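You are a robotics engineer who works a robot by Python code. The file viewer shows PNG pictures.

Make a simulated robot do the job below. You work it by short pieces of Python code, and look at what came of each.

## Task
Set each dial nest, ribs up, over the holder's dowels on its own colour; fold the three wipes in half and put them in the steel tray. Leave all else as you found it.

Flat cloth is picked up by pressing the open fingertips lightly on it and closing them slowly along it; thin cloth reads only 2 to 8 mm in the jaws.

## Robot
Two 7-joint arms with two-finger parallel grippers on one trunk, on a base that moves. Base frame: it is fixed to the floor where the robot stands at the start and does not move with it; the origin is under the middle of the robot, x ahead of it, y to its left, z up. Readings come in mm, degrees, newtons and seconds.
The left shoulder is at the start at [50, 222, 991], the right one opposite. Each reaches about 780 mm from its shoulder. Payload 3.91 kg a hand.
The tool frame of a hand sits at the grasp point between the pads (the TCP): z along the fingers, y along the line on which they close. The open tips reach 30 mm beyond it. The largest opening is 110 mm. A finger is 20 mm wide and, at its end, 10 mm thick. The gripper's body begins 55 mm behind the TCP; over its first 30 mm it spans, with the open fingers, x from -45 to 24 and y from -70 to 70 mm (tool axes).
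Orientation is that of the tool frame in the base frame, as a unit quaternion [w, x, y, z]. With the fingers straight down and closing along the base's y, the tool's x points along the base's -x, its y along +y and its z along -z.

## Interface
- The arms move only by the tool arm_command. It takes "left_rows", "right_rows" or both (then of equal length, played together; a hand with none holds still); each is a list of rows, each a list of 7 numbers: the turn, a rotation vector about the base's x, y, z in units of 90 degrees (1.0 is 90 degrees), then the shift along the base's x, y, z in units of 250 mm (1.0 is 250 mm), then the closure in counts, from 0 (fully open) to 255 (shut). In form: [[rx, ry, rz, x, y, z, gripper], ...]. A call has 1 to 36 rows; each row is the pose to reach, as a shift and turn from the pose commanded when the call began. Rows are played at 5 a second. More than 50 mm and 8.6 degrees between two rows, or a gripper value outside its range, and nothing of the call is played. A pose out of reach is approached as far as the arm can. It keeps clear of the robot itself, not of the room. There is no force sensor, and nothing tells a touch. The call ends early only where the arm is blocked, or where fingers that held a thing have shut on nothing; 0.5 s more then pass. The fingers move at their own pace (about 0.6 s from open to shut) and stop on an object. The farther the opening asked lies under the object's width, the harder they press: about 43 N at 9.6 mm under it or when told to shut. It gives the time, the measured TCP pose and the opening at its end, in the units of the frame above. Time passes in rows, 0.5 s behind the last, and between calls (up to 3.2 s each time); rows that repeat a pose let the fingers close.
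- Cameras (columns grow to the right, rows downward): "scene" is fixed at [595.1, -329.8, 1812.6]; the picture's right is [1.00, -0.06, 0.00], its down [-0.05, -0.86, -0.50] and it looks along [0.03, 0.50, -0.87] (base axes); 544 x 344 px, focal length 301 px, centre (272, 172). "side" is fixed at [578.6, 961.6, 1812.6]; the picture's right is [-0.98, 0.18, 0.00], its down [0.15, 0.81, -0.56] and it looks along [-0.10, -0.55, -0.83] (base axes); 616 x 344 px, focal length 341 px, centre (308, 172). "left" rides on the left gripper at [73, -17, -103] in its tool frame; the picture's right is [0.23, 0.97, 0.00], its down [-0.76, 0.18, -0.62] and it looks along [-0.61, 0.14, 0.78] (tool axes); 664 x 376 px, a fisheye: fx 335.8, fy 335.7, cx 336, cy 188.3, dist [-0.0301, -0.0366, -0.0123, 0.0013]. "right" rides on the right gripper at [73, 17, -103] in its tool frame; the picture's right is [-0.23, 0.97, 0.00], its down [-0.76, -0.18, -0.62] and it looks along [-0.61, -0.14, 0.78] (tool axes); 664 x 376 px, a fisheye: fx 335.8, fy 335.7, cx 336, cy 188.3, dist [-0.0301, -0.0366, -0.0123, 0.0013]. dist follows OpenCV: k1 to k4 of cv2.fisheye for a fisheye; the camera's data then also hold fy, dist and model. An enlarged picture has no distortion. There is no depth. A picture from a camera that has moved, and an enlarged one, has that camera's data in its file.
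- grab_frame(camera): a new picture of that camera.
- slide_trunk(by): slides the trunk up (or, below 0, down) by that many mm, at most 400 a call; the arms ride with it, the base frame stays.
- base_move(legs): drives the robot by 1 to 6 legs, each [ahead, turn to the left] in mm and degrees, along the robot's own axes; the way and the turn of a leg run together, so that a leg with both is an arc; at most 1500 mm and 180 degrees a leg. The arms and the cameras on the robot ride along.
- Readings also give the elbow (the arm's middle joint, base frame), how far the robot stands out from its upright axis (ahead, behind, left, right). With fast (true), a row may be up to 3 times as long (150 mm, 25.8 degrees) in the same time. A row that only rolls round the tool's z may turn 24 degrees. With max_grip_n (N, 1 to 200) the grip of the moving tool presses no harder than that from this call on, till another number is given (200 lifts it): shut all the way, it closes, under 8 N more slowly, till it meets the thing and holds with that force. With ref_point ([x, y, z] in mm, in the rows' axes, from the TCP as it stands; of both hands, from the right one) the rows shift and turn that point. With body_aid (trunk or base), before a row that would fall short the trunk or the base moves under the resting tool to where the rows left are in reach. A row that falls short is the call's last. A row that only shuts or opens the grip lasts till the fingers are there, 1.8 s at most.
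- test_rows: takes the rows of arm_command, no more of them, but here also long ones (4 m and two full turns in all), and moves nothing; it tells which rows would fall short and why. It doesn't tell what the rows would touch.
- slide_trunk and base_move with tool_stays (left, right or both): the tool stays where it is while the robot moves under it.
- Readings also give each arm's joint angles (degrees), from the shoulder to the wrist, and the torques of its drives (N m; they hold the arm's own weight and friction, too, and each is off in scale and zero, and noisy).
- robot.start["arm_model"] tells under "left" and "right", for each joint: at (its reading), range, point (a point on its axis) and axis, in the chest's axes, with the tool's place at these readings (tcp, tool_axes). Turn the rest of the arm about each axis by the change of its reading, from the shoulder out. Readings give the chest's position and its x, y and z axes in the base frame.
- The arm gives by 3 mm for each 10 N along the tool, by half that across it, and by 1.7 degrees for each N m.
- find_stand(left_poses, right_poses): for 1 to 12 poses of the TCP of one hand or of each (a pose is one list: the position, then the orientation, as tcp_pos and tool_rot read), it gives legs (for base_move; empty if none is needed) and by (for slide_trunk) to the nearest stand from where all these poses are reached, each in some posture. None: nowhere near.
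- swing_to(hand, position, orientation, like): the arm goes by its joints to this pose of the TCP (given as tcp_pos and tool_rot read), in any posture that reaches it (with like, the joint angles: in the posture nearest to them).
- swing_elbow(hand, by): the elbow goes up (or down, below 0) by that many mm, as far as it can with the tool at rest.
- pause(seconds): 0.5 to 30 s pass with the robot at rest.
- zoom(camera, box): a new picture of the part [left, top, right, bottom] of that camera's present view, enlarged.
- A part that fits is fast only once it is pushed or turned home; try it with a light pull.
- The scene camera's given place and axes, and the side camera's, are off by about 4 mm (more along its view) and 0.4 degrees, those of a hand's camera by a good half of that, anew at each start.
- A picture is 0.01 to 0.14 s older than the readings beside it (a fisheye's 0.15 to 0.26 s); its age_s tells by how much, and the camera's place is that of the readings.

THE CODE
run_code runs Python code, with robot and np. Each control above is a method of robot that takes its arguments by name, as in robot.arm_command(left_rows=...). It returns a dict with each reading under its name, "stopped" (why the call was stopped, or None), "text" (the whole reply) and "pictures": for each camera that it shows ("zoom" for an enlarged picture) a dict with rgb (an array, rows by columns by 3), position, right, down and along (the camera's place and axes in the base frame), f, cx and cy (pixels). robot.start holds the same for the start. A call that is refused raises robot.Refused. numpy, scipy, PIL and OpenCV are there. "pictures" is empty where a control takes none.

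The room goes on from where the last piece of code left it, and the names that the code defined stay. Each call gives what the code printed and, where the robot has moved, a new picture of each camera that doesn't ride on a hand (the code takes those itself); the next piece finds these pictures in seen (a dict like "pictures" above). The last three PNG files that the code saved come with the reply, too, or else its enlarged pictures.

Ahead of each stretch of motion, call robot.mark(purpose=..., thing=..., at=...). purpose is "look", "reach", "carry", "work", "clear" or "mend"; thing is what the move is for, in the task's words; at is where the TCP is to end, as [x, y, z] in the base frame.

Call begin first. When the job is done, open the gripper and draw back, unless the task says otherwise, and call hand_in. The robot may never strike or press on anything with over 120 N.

Request:
begin()

```text
The code runs in /workdir/runs/start0.
clock: 0.0
left_tcp_pos: [373.8, 152.9, 1027.9]
left_tool_rot: [0.0, -0.001, 1.0, 0.0]
left_opening: 110.0
left_joint angles: [136.1, 38.7, -104.4, 101.6, -52.4, 98.3, -118.8]
left_joint torques: [9.23, -1.69, 5.13, -2.33, -0.15, 0.34, -0.16]
left_elbow: [223.0, 393.0, 1164.0]
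right_tcp_pos: [375.3, -148.4, 968.0]
right_tool_rot: [0.0, 0.0, 1.0, 0.001]
right_opening: 110.0
right_joint angles: [122.4, 41.7, -96.4, 109.0, -62.2, 96.5, -112.4]
right_joint torques: [10.98, -0.95, 5.71, -2.44, 0.11, -0.08, 0.04]
right_elbow: [250.0, -405.0, 1115.0]
trunk travel left (down, up): [-233.0, 249.0]
robot x, y, heading: [1.2, 0.8, -0.1]
stands out: [420.0, 290.0, 460.0, 470.0]
chest position: [-0.0, 0.0, 991.3]
chest axes: [[1.0, 0.0, 0.0], [0.0, 1.0, 0.0], [0.0, 0.0, 1.0]]
at 0 s; pictures: scene, side
```

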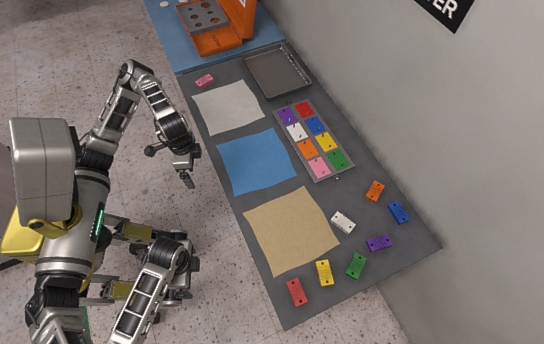

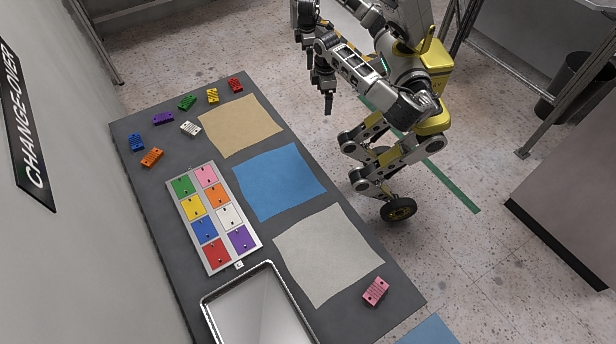

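```python
import numpy as np, cv2, json
from PIL import Image
print(robot.start.keys())
for k,v in robot.start['pictures'].items(): print(k,{a:b for a,b in v.items() if a!='rgb'})
print(robot.start['arm_model'])
def save(p,name): Image.fromarray(p['rgb'] if isinstance(p,dict) else p).save(name)
def Z(cam,box,name=None):
    r=robot.zoom(camera=cam,box=box); p=r['pictures']['zoom']
    if name: save(p,name)
    return p
z1=Z('scene',[265,90,375,190],'a.png')
z2=Z('scene',[275,170,425,315],'b.png')
z3=Z('side',[155,150,285,285],'c.png')
print({a:b for a,b in z1.items() if a!='rgb'}, z1['rgb'].shape)
```

```text
dict_keys(['stopped', 'text', 'clock', 'left_tcp_pos', 'left_tool_rot', 'left_opening', 'left_joint angles', 'left_joint torques', 'left_elbow', 'right_tcp_pos', 'right_tool_rot', 'right_opening', 'right_joint angles', 'right_joint torques', 'right_elbow', 'trunk travel left (down, up)', 'robot x, y, heading', 'stands out', 'chest position', 'chest axes', 'pictures', 'arm_model'])
scene {'position': array([ 595.1, -329.8, 1812.6]), 'right': array([ 0.9983, -0.0577,  0.    ]), 'down': array([-0.05  , -0.8647, -0.4997]), 'along': array([ 0.0288,  0.4989, -0.8662]), 'f': 300.7, 'cx': 272.0, 'cy': 172.0, 'age_s': 0.117}
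right {'position': array([ 302.8, -131.7, 1070.3]), 'right': array([2.283e-01, 9.736e-01, 8.000e-04]), 'down': array([ 0.7602, -0.1787,  0.6247]), 'along': array([ 0.6083, -0.1421, -0.7809]), 'f': 335.8, 'cx': 336.0, 'cy': 188.3, 'fy': 335.7, 'dist': array([-0.0301, -0.0366, -0.0123,  0.0013]), 'model': 'fisheye', 'age_s': 0.235}
left {'position': array([ 299.9,  135.8, 1131.6]), 'right': array([-0.2289,  0.9734, -0.0017]), 'down': array([0.76  , 0.1799, 0.6245]), 'along': array([ 0.6082,  0.1416, -0.781 ]), 'f': 335.8, 'cx': 336.0, 'cy': 188.3, 'fy': 335.7, 'dist': array([-0.0301, -0.0366, -0.0123,  0.0013]), 'model': 'fisheye', 'age_s': 0.238}
side {'position': array([ 578.6,  961.6, 1812.6]), 'right': array([-0.9833,  0.1821,  0.    ]), 'down': array([ 0.1507,  0.8138, -0.5613]), 'along': array([-0.1022, -0.5519, -0.8276]), 'f': 341.0, 'cx': 308.0, 'cy': 172.0, 'age_s': 0.123}
{'left': {'at': [136.14, 38.68, -104.45, 101.6, -52.38, 98.33, -118.79], 'range': [[-66.0, 170.0], [-23.0, 147.0], [-147.0, 147.0], [2.0, 144.0], [-164.0, 164.0], [-115.0, 115.0], [-172.0, 172.0]], 'point': [[50.0, 157.8, 0.0], [50.0, 222.2, 0.0], [98.3, 278.0, 50.3], [223.0, 393.1, 172.8], [280.0, 322.5, 198.2], [373.7, 152.8, 226.6], [373.7, 152.8, 171.6]], 'axis': [[0.0, -1.0, 0.0], [-0.721, 0.0, 0.6929], [-0.5409, -0.6249, -0.5629], [0.5902, 0.1948, -0.7834], [-0.4782, 0.8662, -0.145], [0.8754, 0.4834, 0.0006], [-0.0005, -0.0003, 1.0]], 'slides': [False, False, False, False, False, False, False], 'tcp': [373.8, 152.9, 36.6], 'tool_axes': [[-1.0, -0.002, -0.0005], [-0.002, 1.0, 0.0003], [0.0005, 0.0003, -1.0]]}, 'right': {'at': [122.39, 41.72, -96.43, 109.0, -62.23, 96.49, -112.41], 'range': [[-66.0, 170.0], [-23.0, 147.0], [-147.0, 147.0], [2.0, 144.0], [-164.0, 164.0], [-115.0, 115.0], [-172.0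, 172.0]], 'point': [[50.0, -157.8, 0.0], [50.0, -222.2, 0.0], [106.3, -281.6, 35.7], [249.9, -405.4, 124.2], [300.9, -328.6, 144.1], [375.2, -148.8, 166.7], [375.2, -148.7, 111.7]], 'axis': [[0.0, -1.0, 0.0], [0.5357, 0.0, -0.8444], [0.6303, -0.6654, 0.3999], [-0.4695, 0.0836, 0.879], [0.3795, 0.918, 0.1154], [-0.9242, 0.382, 0.0001], [0.0008, 0.0022, -1.0]], 'slides': [False, False, False, False, False, False, False], 'tcp': [375.3, -148.4, -23.3], 'tool_axes': [[-1.0, 0.0008, -0.0008], [0.0008, 1.0, 0.0022], [0.0008, 0.0022, -1.0]]}}
{'position': array([ 595.1, -329.8, 1812.6]), 'right': array([ 0.9983, -0.0577,  0.    ]), 'down': array([-0.05  , -0.8647, -0.4997]), 'along': array([ 0.0288,  0.4989, -0.8662]), 'f': 1034.2, 'cx': 106.9, 'cy': 282.1, 'age_s': 0.117} (344, 544, 3)
at 0 s; pictures: a.png, b.png, c.png
```

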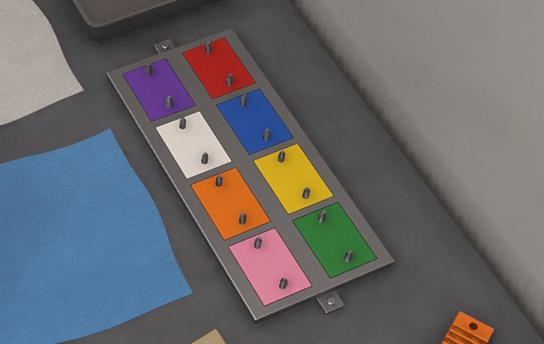

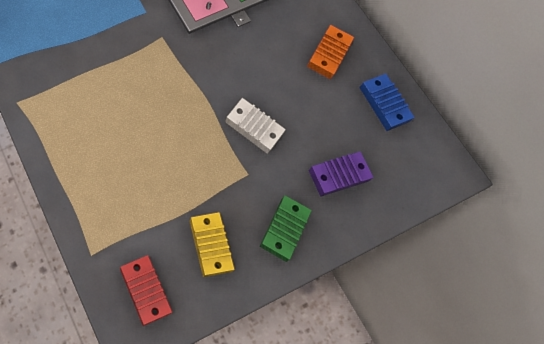

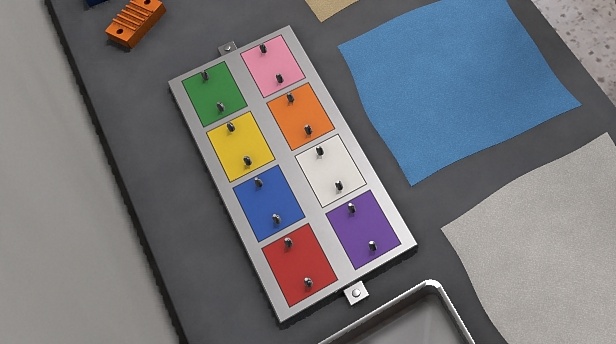

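```python
def up(p,s=2): 
    a=p['rgb'] if isinstance(p,dict) else p
    return cv2.resize(a,None,fx=s,fy=s,interpolation=cv2.INTER_CUBIC)
zA=Z('scene',[270,97,345,147]); zB=Z('scene',[290,135,365,185])
save(np.vstack([up(zA),up(zB)]),'a.png')
zC=Z('side',[160,155,250,215]); zD=Z('side',[180,210,270,280])
save(np.vstack([up(zC),up(zD)]),'b.png')
print(zA['f'],zC['f'],zD['f'])
zE=Z('scene',[325,178,415,238]); zF=Z('scene',[280,250,370,312])
save(np.vstack([up(zE),up(zF)]),'c.png')
```

```text
2068.5 1955.0 1675.7
at 0 s; pictures: a.png, b.png, c.png
```

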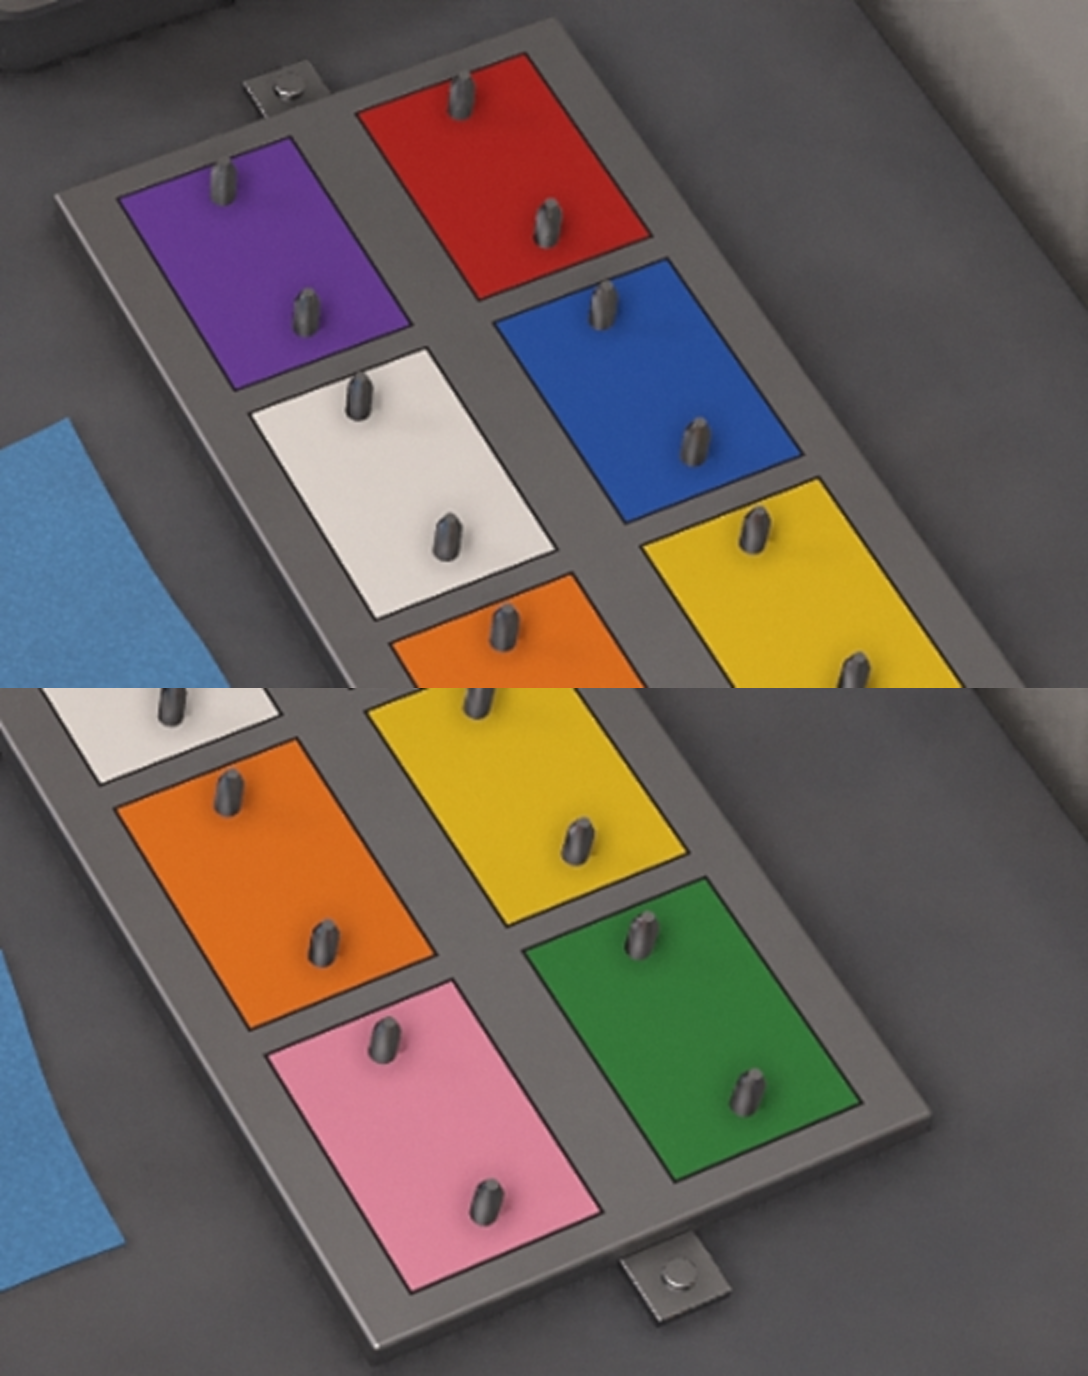

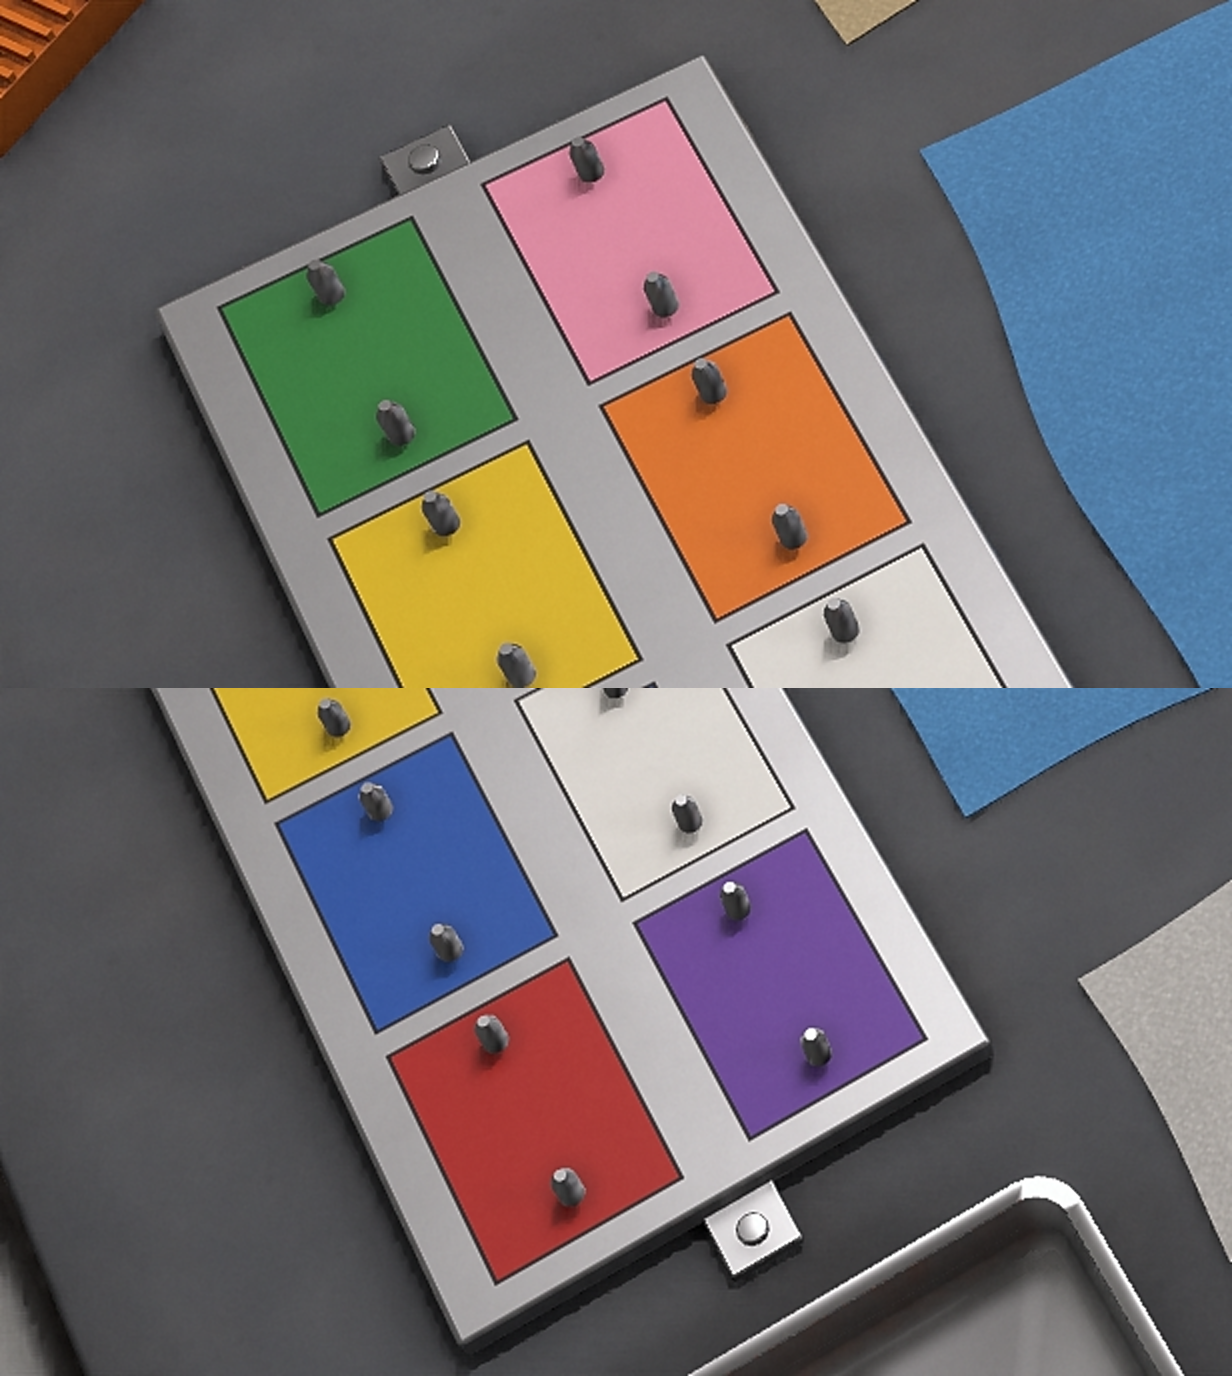

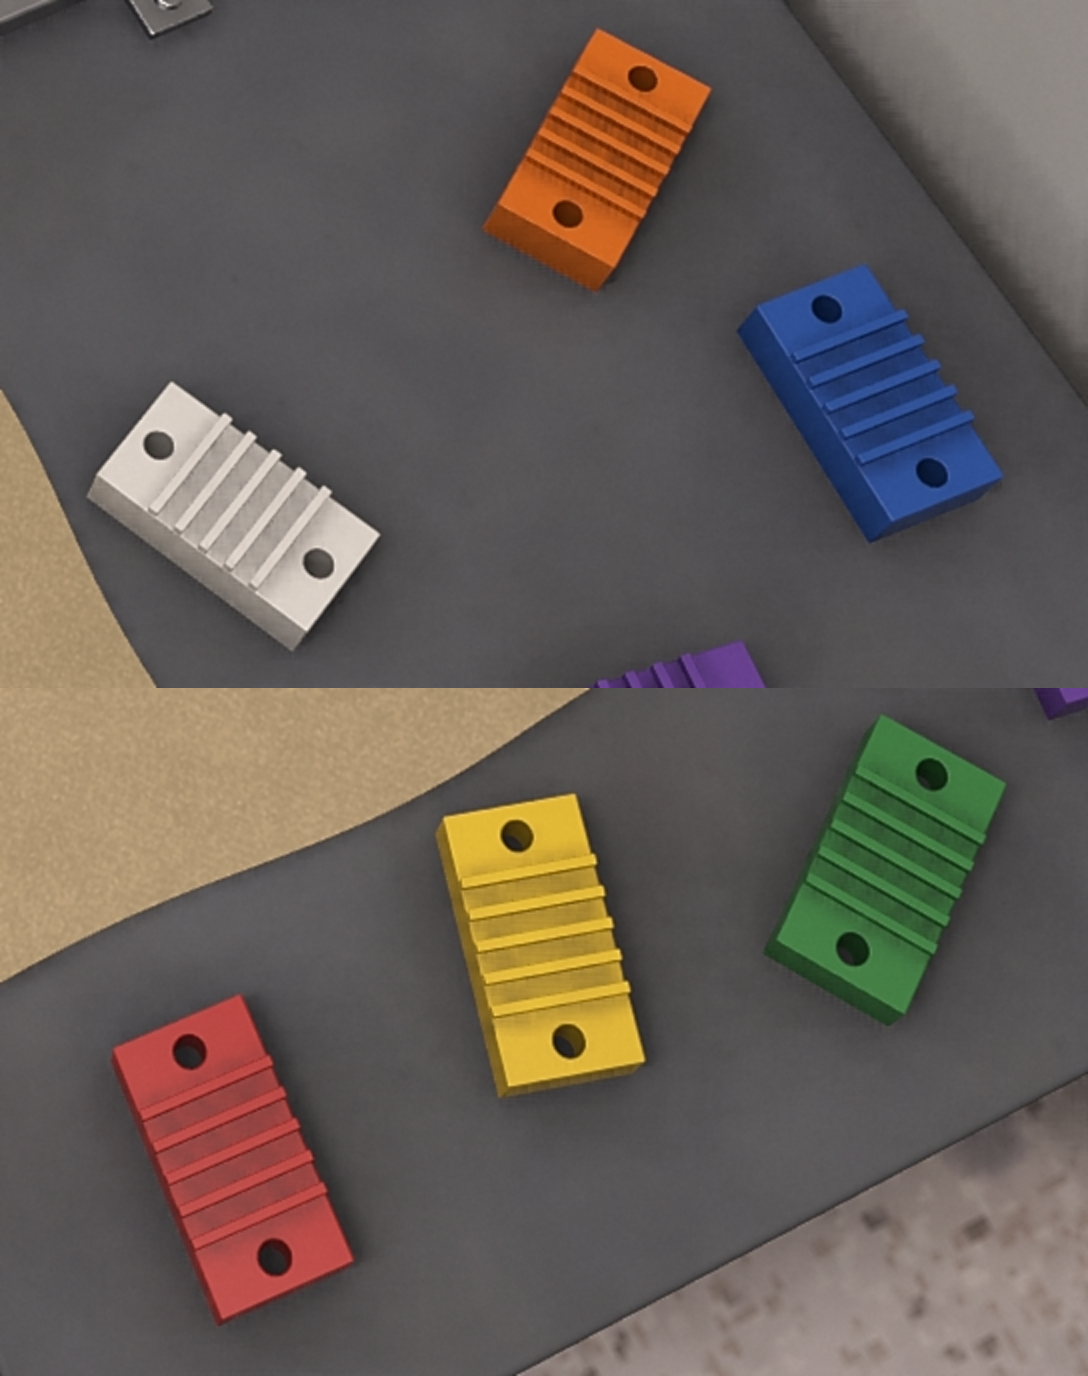

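```python
zG=Z('scene',[345,222,405,265]); zH=Z('scene',[180,60,240,100])
save(np.vstack([up(zG),up(zH)]),'a.png')
zI=Z('side',[115,100,215,172]); zJ=Z('side',[165,68,260,140])
save(np.vstack([up(zI),up(zJ)]),'b.png')
zK=Z('side',[340,265,420,320]); zL=Z('side',[180,245,340,344])
save(np.vstack([up(zK),up(zL)]),'c.png')
```

```text
at 0 s; pictures: a.png, b.png, c.png
```

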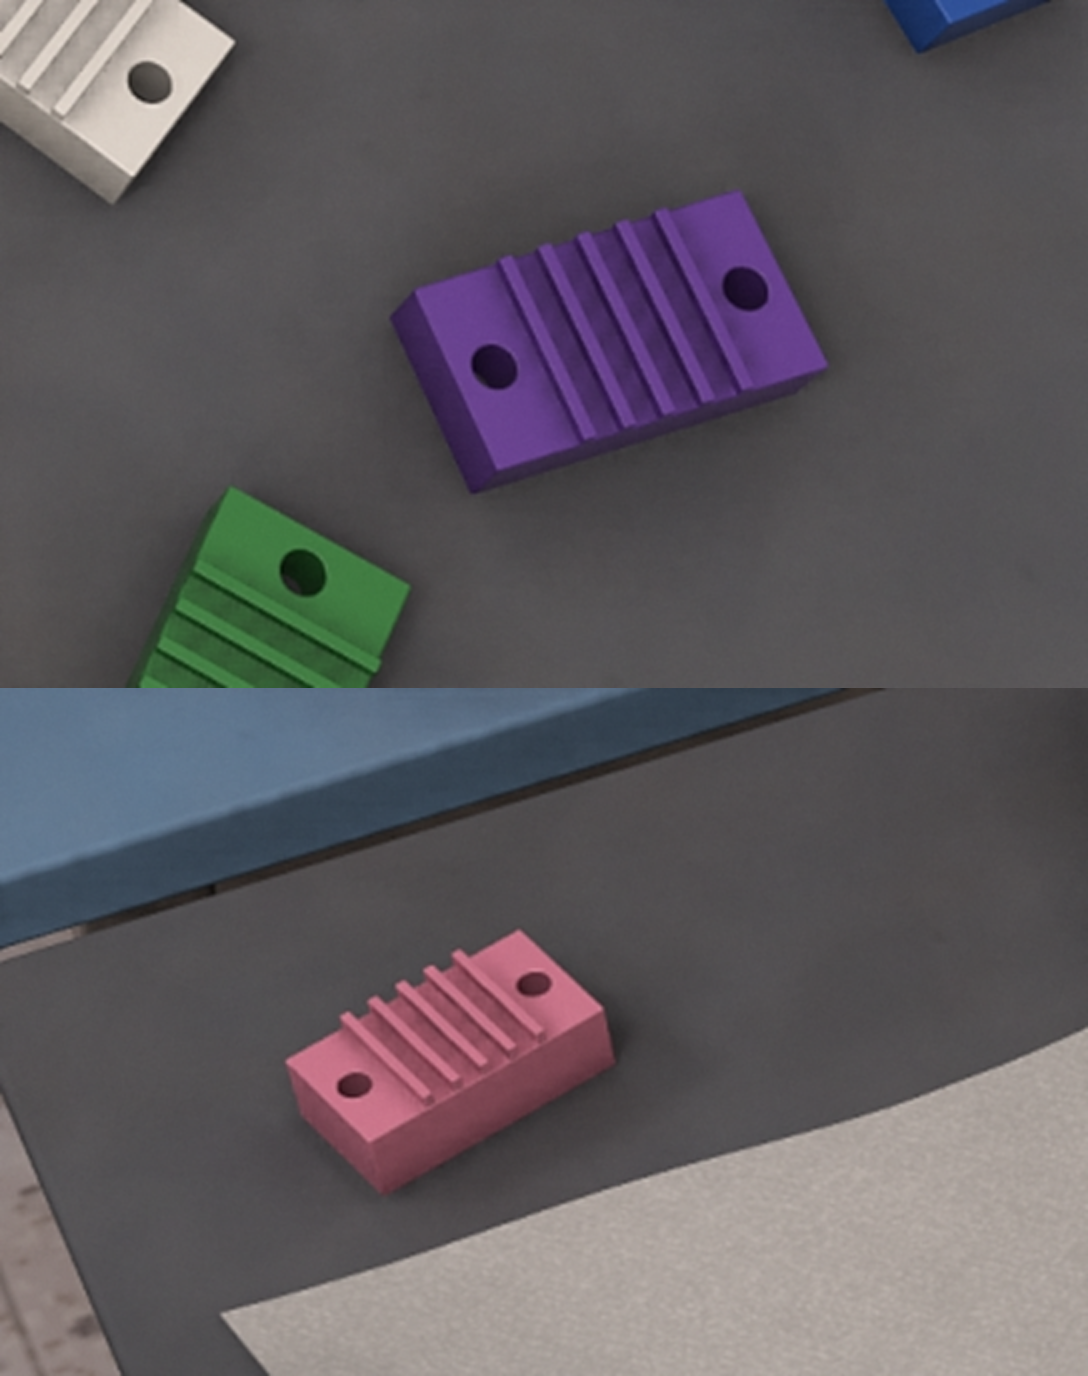

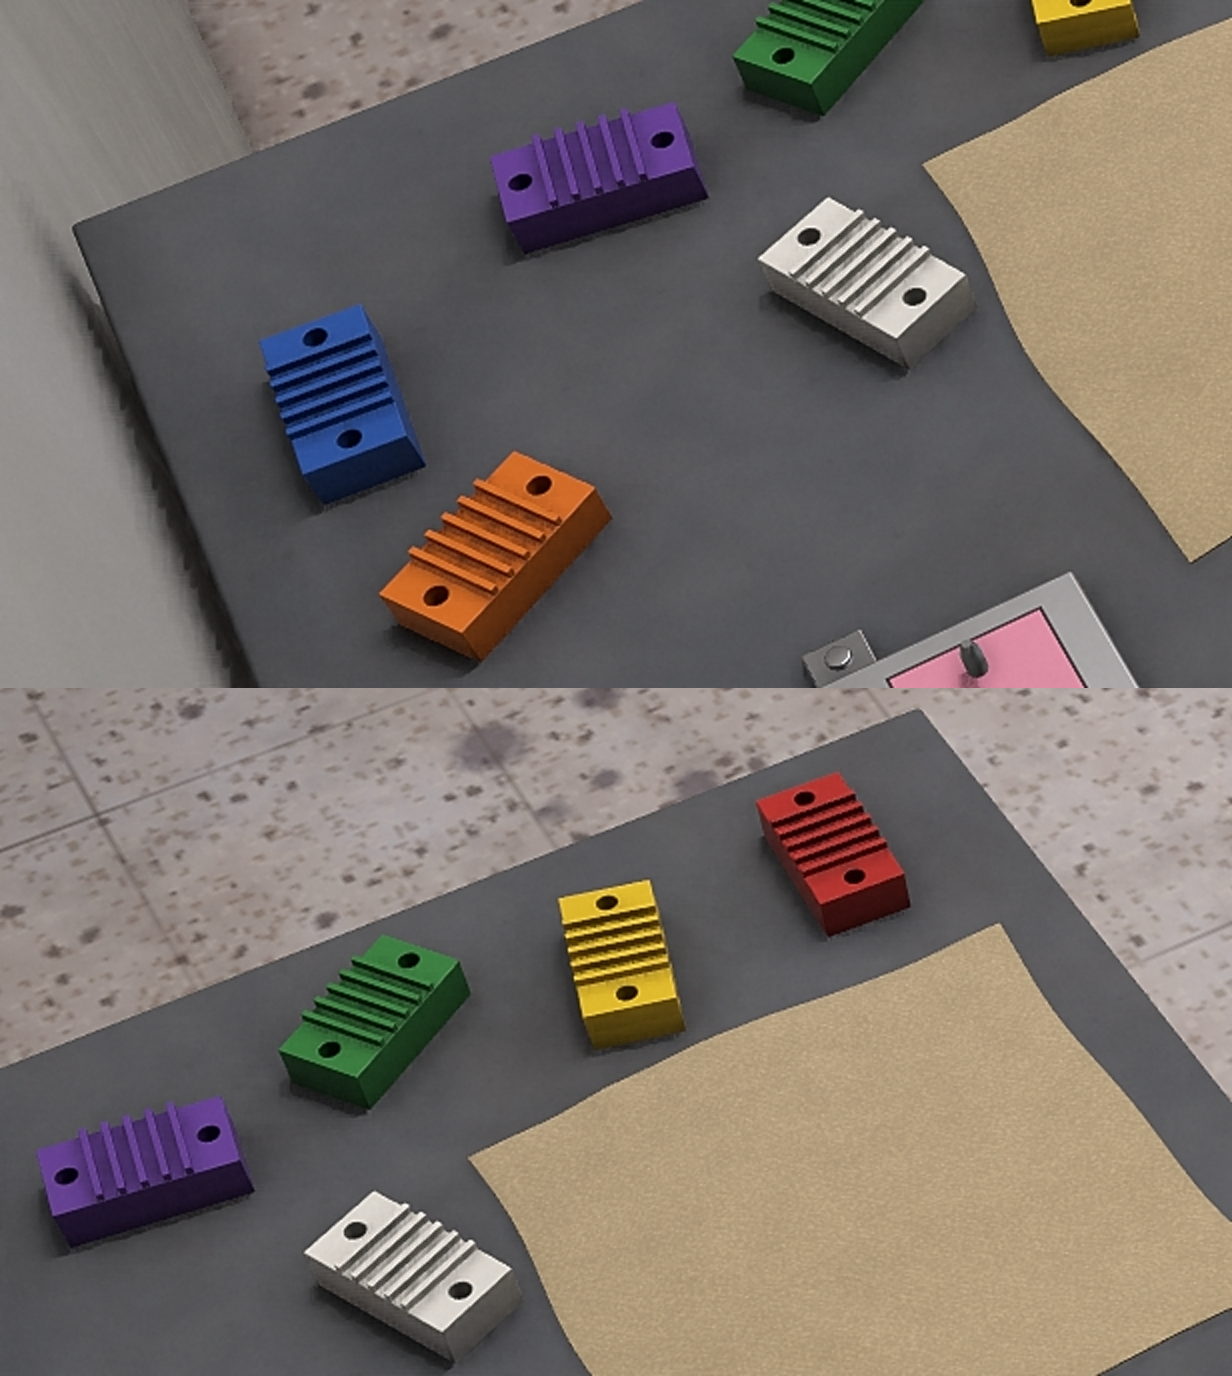

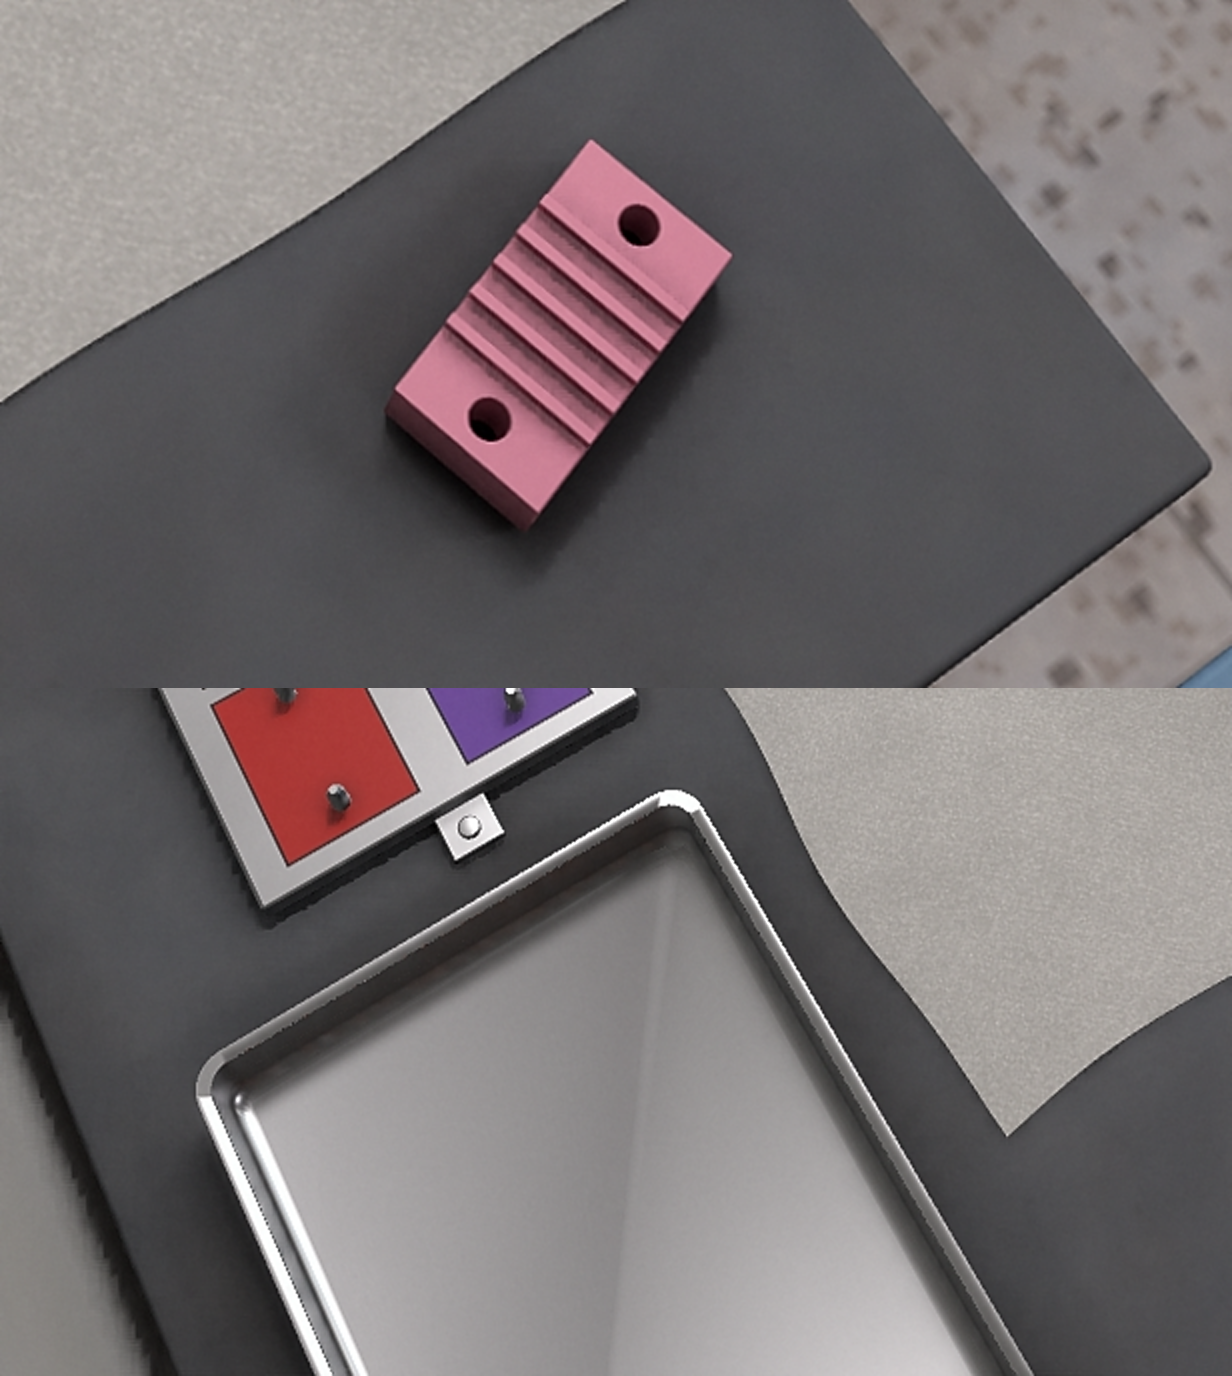

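```python
from scipy.spatial.transform import Rotation as Rot
from scipy.optimize import least_squares
np.set_printoptions(precision=2,suppress=True,linewidth=150)
def ray(p,u,v):
    if p.get('model')=='fisheye':
        K=np.array([[p['f'],0,p['cx']],[0,p['fy'],p['cy']],[0,0,1.]])
        x,y=cv2.fisheye.undistortPoints(np.array([[[u,v]]],float),K,np.array(p['dist'],float))[0,0]
    else:
        x=(u-p['cx'])/p['f']; y=(v-p['cy'])/p['f']
    d=x*np.array(p['right'])+y*np.array(p['down'])+np.array(p['along'])
    return np.array(p['position'],float), d/np.linalg.norm(d)
def proj(p,X):
    X=np.atleast_2d(np.array(X,float))-p['position']
    c=np.stack([X@p['right'],X@p['down'],X@p['along']],1)
    if p.get('model')=='fisheye':
        r=np.hypot(c[:,0],c[:,1]); th=np.arctan2(r,c[:,2]); k=p['dist']
        td=th*(1+k[0]*th**2+k[1]*th**4+k[2]*th**6+k[3]*th**8)
        return np.stack([p['cx']+p['f']*td*c[:,0]/r,p['cy']+p['fy']*td*c[:,1]/r],1)
    return np.stack([p['cx']+p['f']*c[:,0]/c[:,2],p['cy']+p['f']*c[:,1]/c[:,2]],1)
def tri(*rs):
    A=np.zeros((3,3));b=np.zeros(3)
    for o,d in rs:
        M=np.eye(3)-np.outer(d,d);A+=M;b+=M@o
    X=np.linalg.solve(A,b)
    return X,[float(np.linalg.norm(np.cross(X-o,d))) for o,d in rs]
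def onz(p,u,v,z):
    o,d=ray(p,u,v); return o+d*(z-o[2])/d[2]
def R2(p,u,v,off=0): return ray(p,u/2,(v-off)/2)
H={}
H['orange']=[(R2(zE,642,78),R2(zI,436,596)),(R2(zE,568,213),R2(zI,538,485))]
H['blue']=[(R2(zE,826,308),R2(zI,349,438)),(R2(zE,932,472),R2(zI,315,337))]
H['white']=[(R2(zE,158,444),R2(zI,915,296)),(R2(zE,318,563),R2(zI,809,236))]
H['red']=[(R2(zF,189,1052,688),R2(zJ,854,876,688)),(R2(zF,274,1257,688),R2(zJ,804,798,688))]
H['yellow']=[(R2(zF,516,835,688),R2(zJ,626,993,688)),(R2(zF,569,1041,688),R2(zJ,607,903,688))]
H['green']=[(R2(zF,931,774,688),R2(zJ,329,1049,688)),(R2(zF,852,949,688),R2(zJ,409,960,688))]
H['purple']=[(R2(zG,494,366),R2(zI,662,140)),(R2(zG,745,288),R2(zI,520,182))]
H['pink']=[(R2(zH,354,1084,688),R2(zK,639,224)),(R2(zH,534,983,688),R2(zK,489,419))]
N0={}
for k,v in H.items():
    a,ea=tri(*v[0]); b,eb=tri(*v[1]); N0[k]=(a,b)
    print(k,a,b,np.round(ea[0],1),np.round(eb[0],1),'len',np.linalg.norm(a-b).round(1),'c',(a+b)/2,'ang',np.degrees(np.arctan2(*(a-b)[[1,0]])).round(1))
# field corners
C={'purple_fl':(R2(zA,119,199),R2(zD,926,1039,688)),'purple_fr':(R2(zA,291,136),R2(zD,750,1139,688)),
'red_fl':(R2(zA,356,114),R2(zD,682,1178,688)),'red_fr':(R2(zA,527,53),R2(zD,497,1283,688)),
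'pink_nl':(R2(zB,411,1294,688),R2(zC,668,98)),'pink_nr':(R2(zB,602,1212,688),R2(zC,483,184)),
'green_nl':(R2(zB,675,1183,688),R2(zC,413,217)),'green_nr':(R2(zB,862,1103,688),R2(zC,219,307)),
'pink_fl':(R2(zB,265,1055,688),R2(zC,778,292)),
'dowel pink n top':(R2(zB,491,1185,688),R2(zC,581,143)),'dowel pink f top':(R2(zB,389,1024,688),R2(zC,655,278)),
'dowel red f top':(R2(zA,465,77),R2(zD,562,1173,688)),
'tan corner':(ray(z2,247,175),R2(zI,923,164)),'tan c2':(ray(z2,163,38),R2(zI,1191,561)),'tan c3':(ray(z2,91,255),R2(zJ,999,924,688)),
'blue c':(R2(zB,125,1243,688),R2(zC,920,151)),'blue c2':(R2(zA,69,418),R2(zD,967,817,688)),
'table c':(ray(z2,492,184),R2(zI,74,227)),
}
for k,v in C.items():
    a,e=tri(*v); print(k,a,np.round(e[0],1))
```

```text
orange [1016.11  159.71  828.57] [981.63 113.56 829.12] 0.8 0.6 len 57.6 c [998.87 136.64 828.85] ang 53.2
blue [1054.36   76.9   829.13] [1072.31   22.01  829.09] 0.4 0.4 len 57.7 c [1063.33   49.45  829.11] ang 108.1
white [840.09  44.15 829.82] [881.73   4.08 829.77] 0.6 0.3 len 57.8 c [860.91  24.11 829.79] ang 136.1
red [ 669.96 -165.2   831.22] [ 688.26 -219.49  831.62] 0.0 0.1 len 57.3 c [ 679.11 -192.34  831.42] ang 108.6
yellow [ 770.09 -111.02  830.59] [ 776.74 -168.33  830.62] 0.1 0.0 len 57.7 c [ 773.41 -139.68  830.6 ] ang 96.6
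green [ 893.6  -100.55  830.23] [ 860.97 -148.18  830.55] 0.2 0.1 len 57.7 c [ 877.29 -124.36  830.39] ang 55.6
purple [941.87 -60.83 829.54] [997.86 -47.54 829.47] 0.0 0.1 len 57.5 c [969.87 -54.19 829.5 ] ang -166.6
pink [321.68 721.01 831.21] [367.38 756.11 831.14] 1.5 1.6 len 57.6 c [344.53 738.56 831.18] ang -142.5
purple_fl [663.05 540.14 821.51] 2.2
purple_fr [719.09 562.62 821.77] 2.0
red_fl [740.45 570.98 821.3 ] 2.1
red_fr [797.12 593.34 821.36] 2.5
pink_nl [796.75 200.51 821.49] 1.3
pink_nr [853.05 223.06 821.53] 1.1
green_nl [874.46 231.23 821.16] 1.4
green_nr [931.2  253.86 821.26] 1.2
pink_fl [765.86 279.28 821.42] 1.4
dowel pink n top [819.83 224.59 836.97] 1.4
dowel pink f top [798.86 278.04 836.62] 1.4
dowel red f top [773.33 569.3  837.7 ] 2.4
tan corner [840.38 -45.78 811.38] 0.6
tan c2 [743.09 180.02 809.83] 1.7
tan c3 [ 611.1  -142.68  813.91] 0.2
blue c [722.05 227.09 810.5 ] 1.1
blue c2 [642.91 462.12 812.17] 2.0
table c [1186.13  -77.67  807.51] 0.2
at 0 s; pictures: none, as the robot has not moved
```

```python
zM=Z('scene',[0,130,320,344]); save(up(zM),'a.png')
zN=Z('side',[270,60,490,240]); save(up(zN),'b.png')
zO=Z('scene',[140,0,340,140]); save(up(zO),'c.png')
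```

```text
at 0 s; pictures: a.png, b.png, c.png
```

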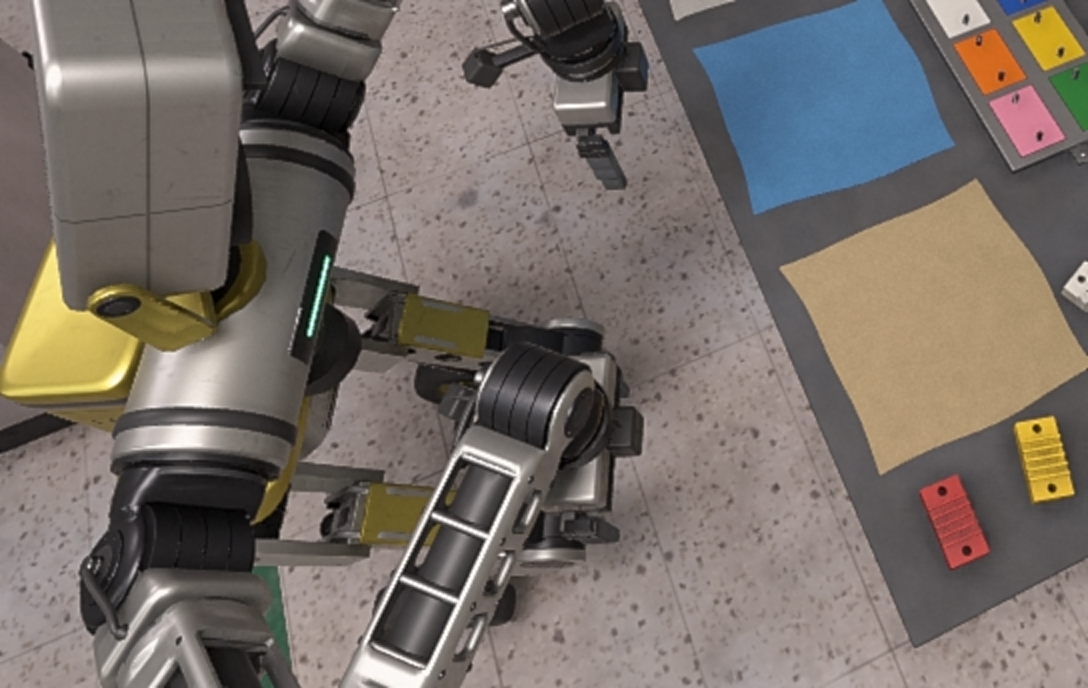

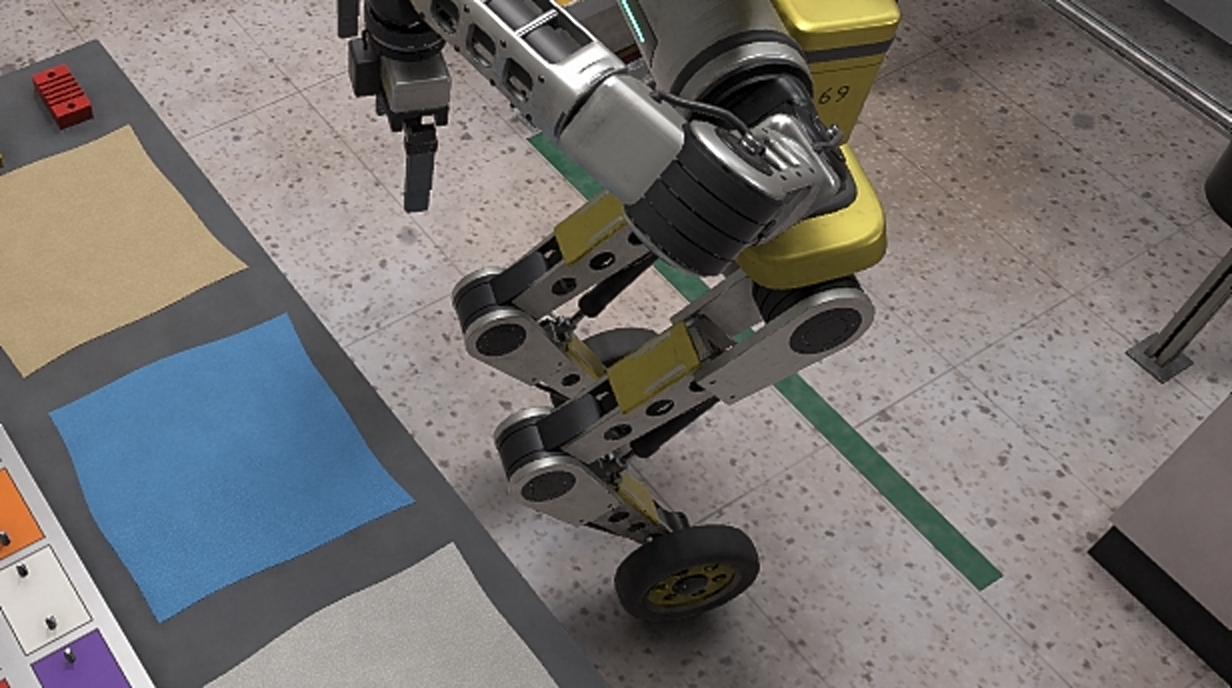

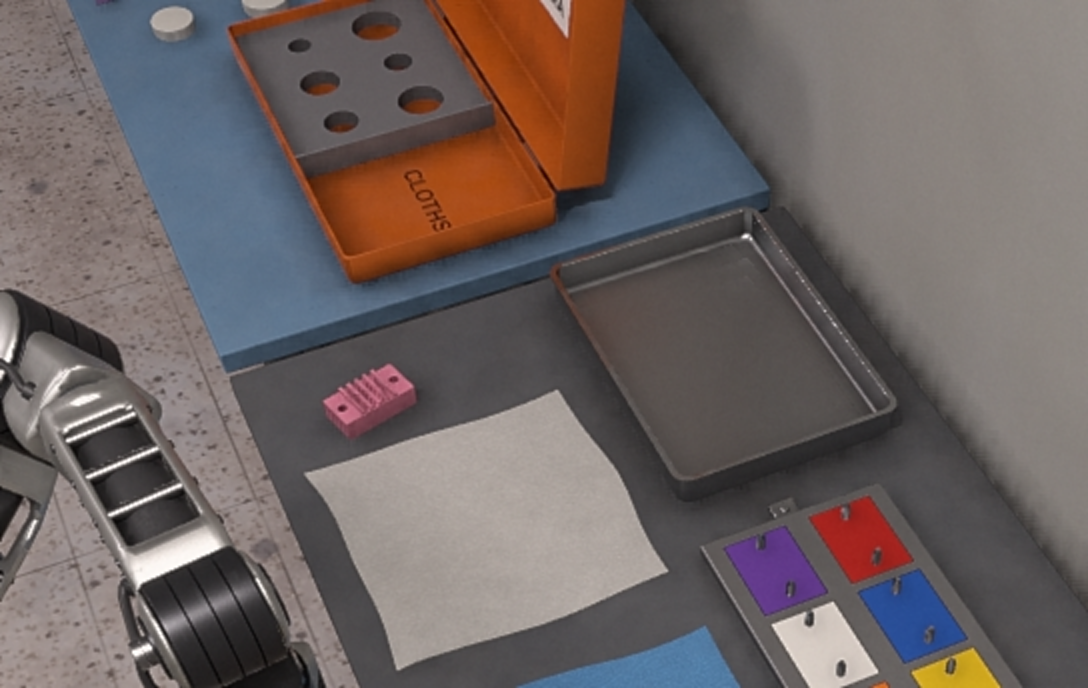

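```python
a=np.array([663.05,540.14]);b=np.array([796.75,200.51]); c=np.array([797.12,593.34]); d=np.array([931.2,253.86])
TH=np.arctan2(*((a-b+c-d)[[1,0]]))-np.pi/2; print(np.degrees(TH))
nn=np.array([np.cos(TH),np.sin(TH),0]); tt=np.array([-np.sin(TH),np.cos(TH),0])
def T(p): p=np.array(p,float); return np.array([p@nn,p@tt,p[2]])
def B(n,t,z): return n*nn+t*tt+np.array([0,0,z])
def o2(p,u,v,z): return onz(p,u/2,v/2,z)
for k,(a,b) in N0.items(): print(k,T((a+b)/2), (np.degrees(np.arctan2(*(a-b)[[1,0]])-TH)%180).round(1))
print('table',T(o2(zM,914,647,810)),T(o2(zO,231,376,810)),T(o2(zO,785,207,810)),T(onz(z2,492,184,810)))
print('tan',[T(o2(zM,u,v,811)) for u,v in [(780,268),(880,475),(977,180)]],T(onz(z2,247,175,811)))
print('blue',[T(o2(zM,u,v,811)) for u,v in [(694,48),(755,213),(954,146)]],T(o2(zO,707,627,811)))
print('grey',[T(o2(zO,u,v,811)) for u,v in [(305,472),(397,670),(668,571),(557,390)]])
X,e=tri(R2(zO,684,480),R2(zL,682,797,688)); print('tray',T(X),e)
X,e=tri(R2(zO,893,405),R2(zL,205,1075,688)); print('tray',T(X),e)
print([T(o2(zO,u,v,X[2])) for u,v in [(555,268),(750,209)]])
print('holder',[T(o2(zA,u,v,821.4)) for u,v in [(55,196),(555,17)]],[T(onz(zB,u/2,(v-688)/2,821.4)) for u,v in [(375,1348),(931,1110)]])
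print('knee L side',[o2(zN,548,485,z) for z in (300,350,400,450)])
print('knee L scene',[o2(zM,575,325,z) for z in (300,350,400,450)])
print('knee R side',[o2(zN,500,340,z) for z in (300,350,400,450)])
print('knee R scene',[o2(zM,550,555,z) for z in (300,350,400,450)])
print('chest light', [o2(zM,320,295,z) for z in (950,1000,1050)], tri(R2(zM,328,258),R2(zN,641,40)))
print('belly',[o2(zM,360,340,z) for z in (700,750,800,850,900)])
```

```text
21.519823484441552
orange [ 979.36 -239.3   828.85] 31.7
blue [1007.35 -344.05  829.11] 86.6
white [ 809.74 -293.37  829.79] 114.6
red [ 561.22 -428.05  831.42] 87.1
yellow [ 668.26 -413.64  830.6 ] 75.1
green [ 770.52 -437.5   830.39] 34.1
purple [ 882.38 -406.18  829.5 ] 171.8
pink [591.44 560.69 831.18] 16.0
table [ 480.8 -507.4  810. ] [484.32 660.77 810.  ] [1077.65  660.9   810.  ] [1073.2  -507.35  810.  ]
tan [array([ 508.83, -111.16,  811.  ]), array([ 516.39, -357.25,  811.  ]), array([ 758.3 , -105.76,  811.  ])] [ 764.51 -350.6   811.  ]
blue [array([521.86, 209.94, 811.  ]), array([508.15, -36.76, 811.  ]), array([754.75, -54.07, 811.  ])] [770.23 192.86 811.  ]
grey [array([511.54, 510.  , 811.  ]), array([514.64, 260.88, 811.  ]), array([765.33, 263.38, 811.  ]), array([760.7 , 510.95, 811.  ])]
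tray [806.99 328.9  842.25] [3.6000724386849843, 3.6000724386847875]
tray [1018.46  329.68  844.72] [2.343870401999804, 2.343870401999696]
[array([810.7 , 632.1 , 844.72]), array([1021.97,  631.85,  844.72])]
holder [array([799.43, 268.23, 821.4 ]), array([977.28, 268.99, 821.4 ])] [array([ 799.1 , -116.53,  821.4 ]), array([ 976.94, -115.79,  821.4 ])]
knee L side [array([131.42,  96.51, 300.  ]), array([146.21, 125.1 , 350.  ]), array([160.99, 153.7 , 400.  ]), array([175.77, 182.3 , 450.  ])]
knee L scene [array([139.88, 214.12, 300.  ]), array([154.92, 196.14, 350.  ]), array([169.97, 178.16, 400.  ]), array([185.02, 160.18, 450.  ])]
knee R side [array([ 133.31, -158.15,  300.  ]), array([ 148.03, -121.13,  350.  ]), array([162.75, -84.12, 400.  ]), array([177.47, -47.11, 450.  ])]
knee R scene [array([ 137.18, -130.78,  300.  ]), array([ 152.31, -137.35,  350.  ]), array([ 167.45, -143.93,  400.  ]), array([ 182.59, -150.51,  450.  ])]
chest light [array([ 93.26,  23.69, 950.  ]), array([ 122.35,    3.2 , 1000.  ]), array([ 151.44,  -17.29, 1050.  ])] (array([ 121.  ,   38.23, 1001.25]), [1.0762864403101555, 1.076286440310187])
belly [array([  7.92,  66.43, 700.  ]), array([ 34.31,  48.62, 750.  ]), array([ 60.69,  30.81, 800.  ]), array([ 87.08,  13.01, 850.  ]), array([113.47,  -4.8 , 900.  ])]
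at 0 s; pictures: none, as the robot has not moved
```

```python
def G(cam): return robot.grab_frame(camera=cam)['pictures'][cam]
pl=G('left'); pr=G('right')
save(up(pl),'a.png'); save(up(pr),'b.png')
```

```text
at 0 s; pictures: a.png, b.png
```

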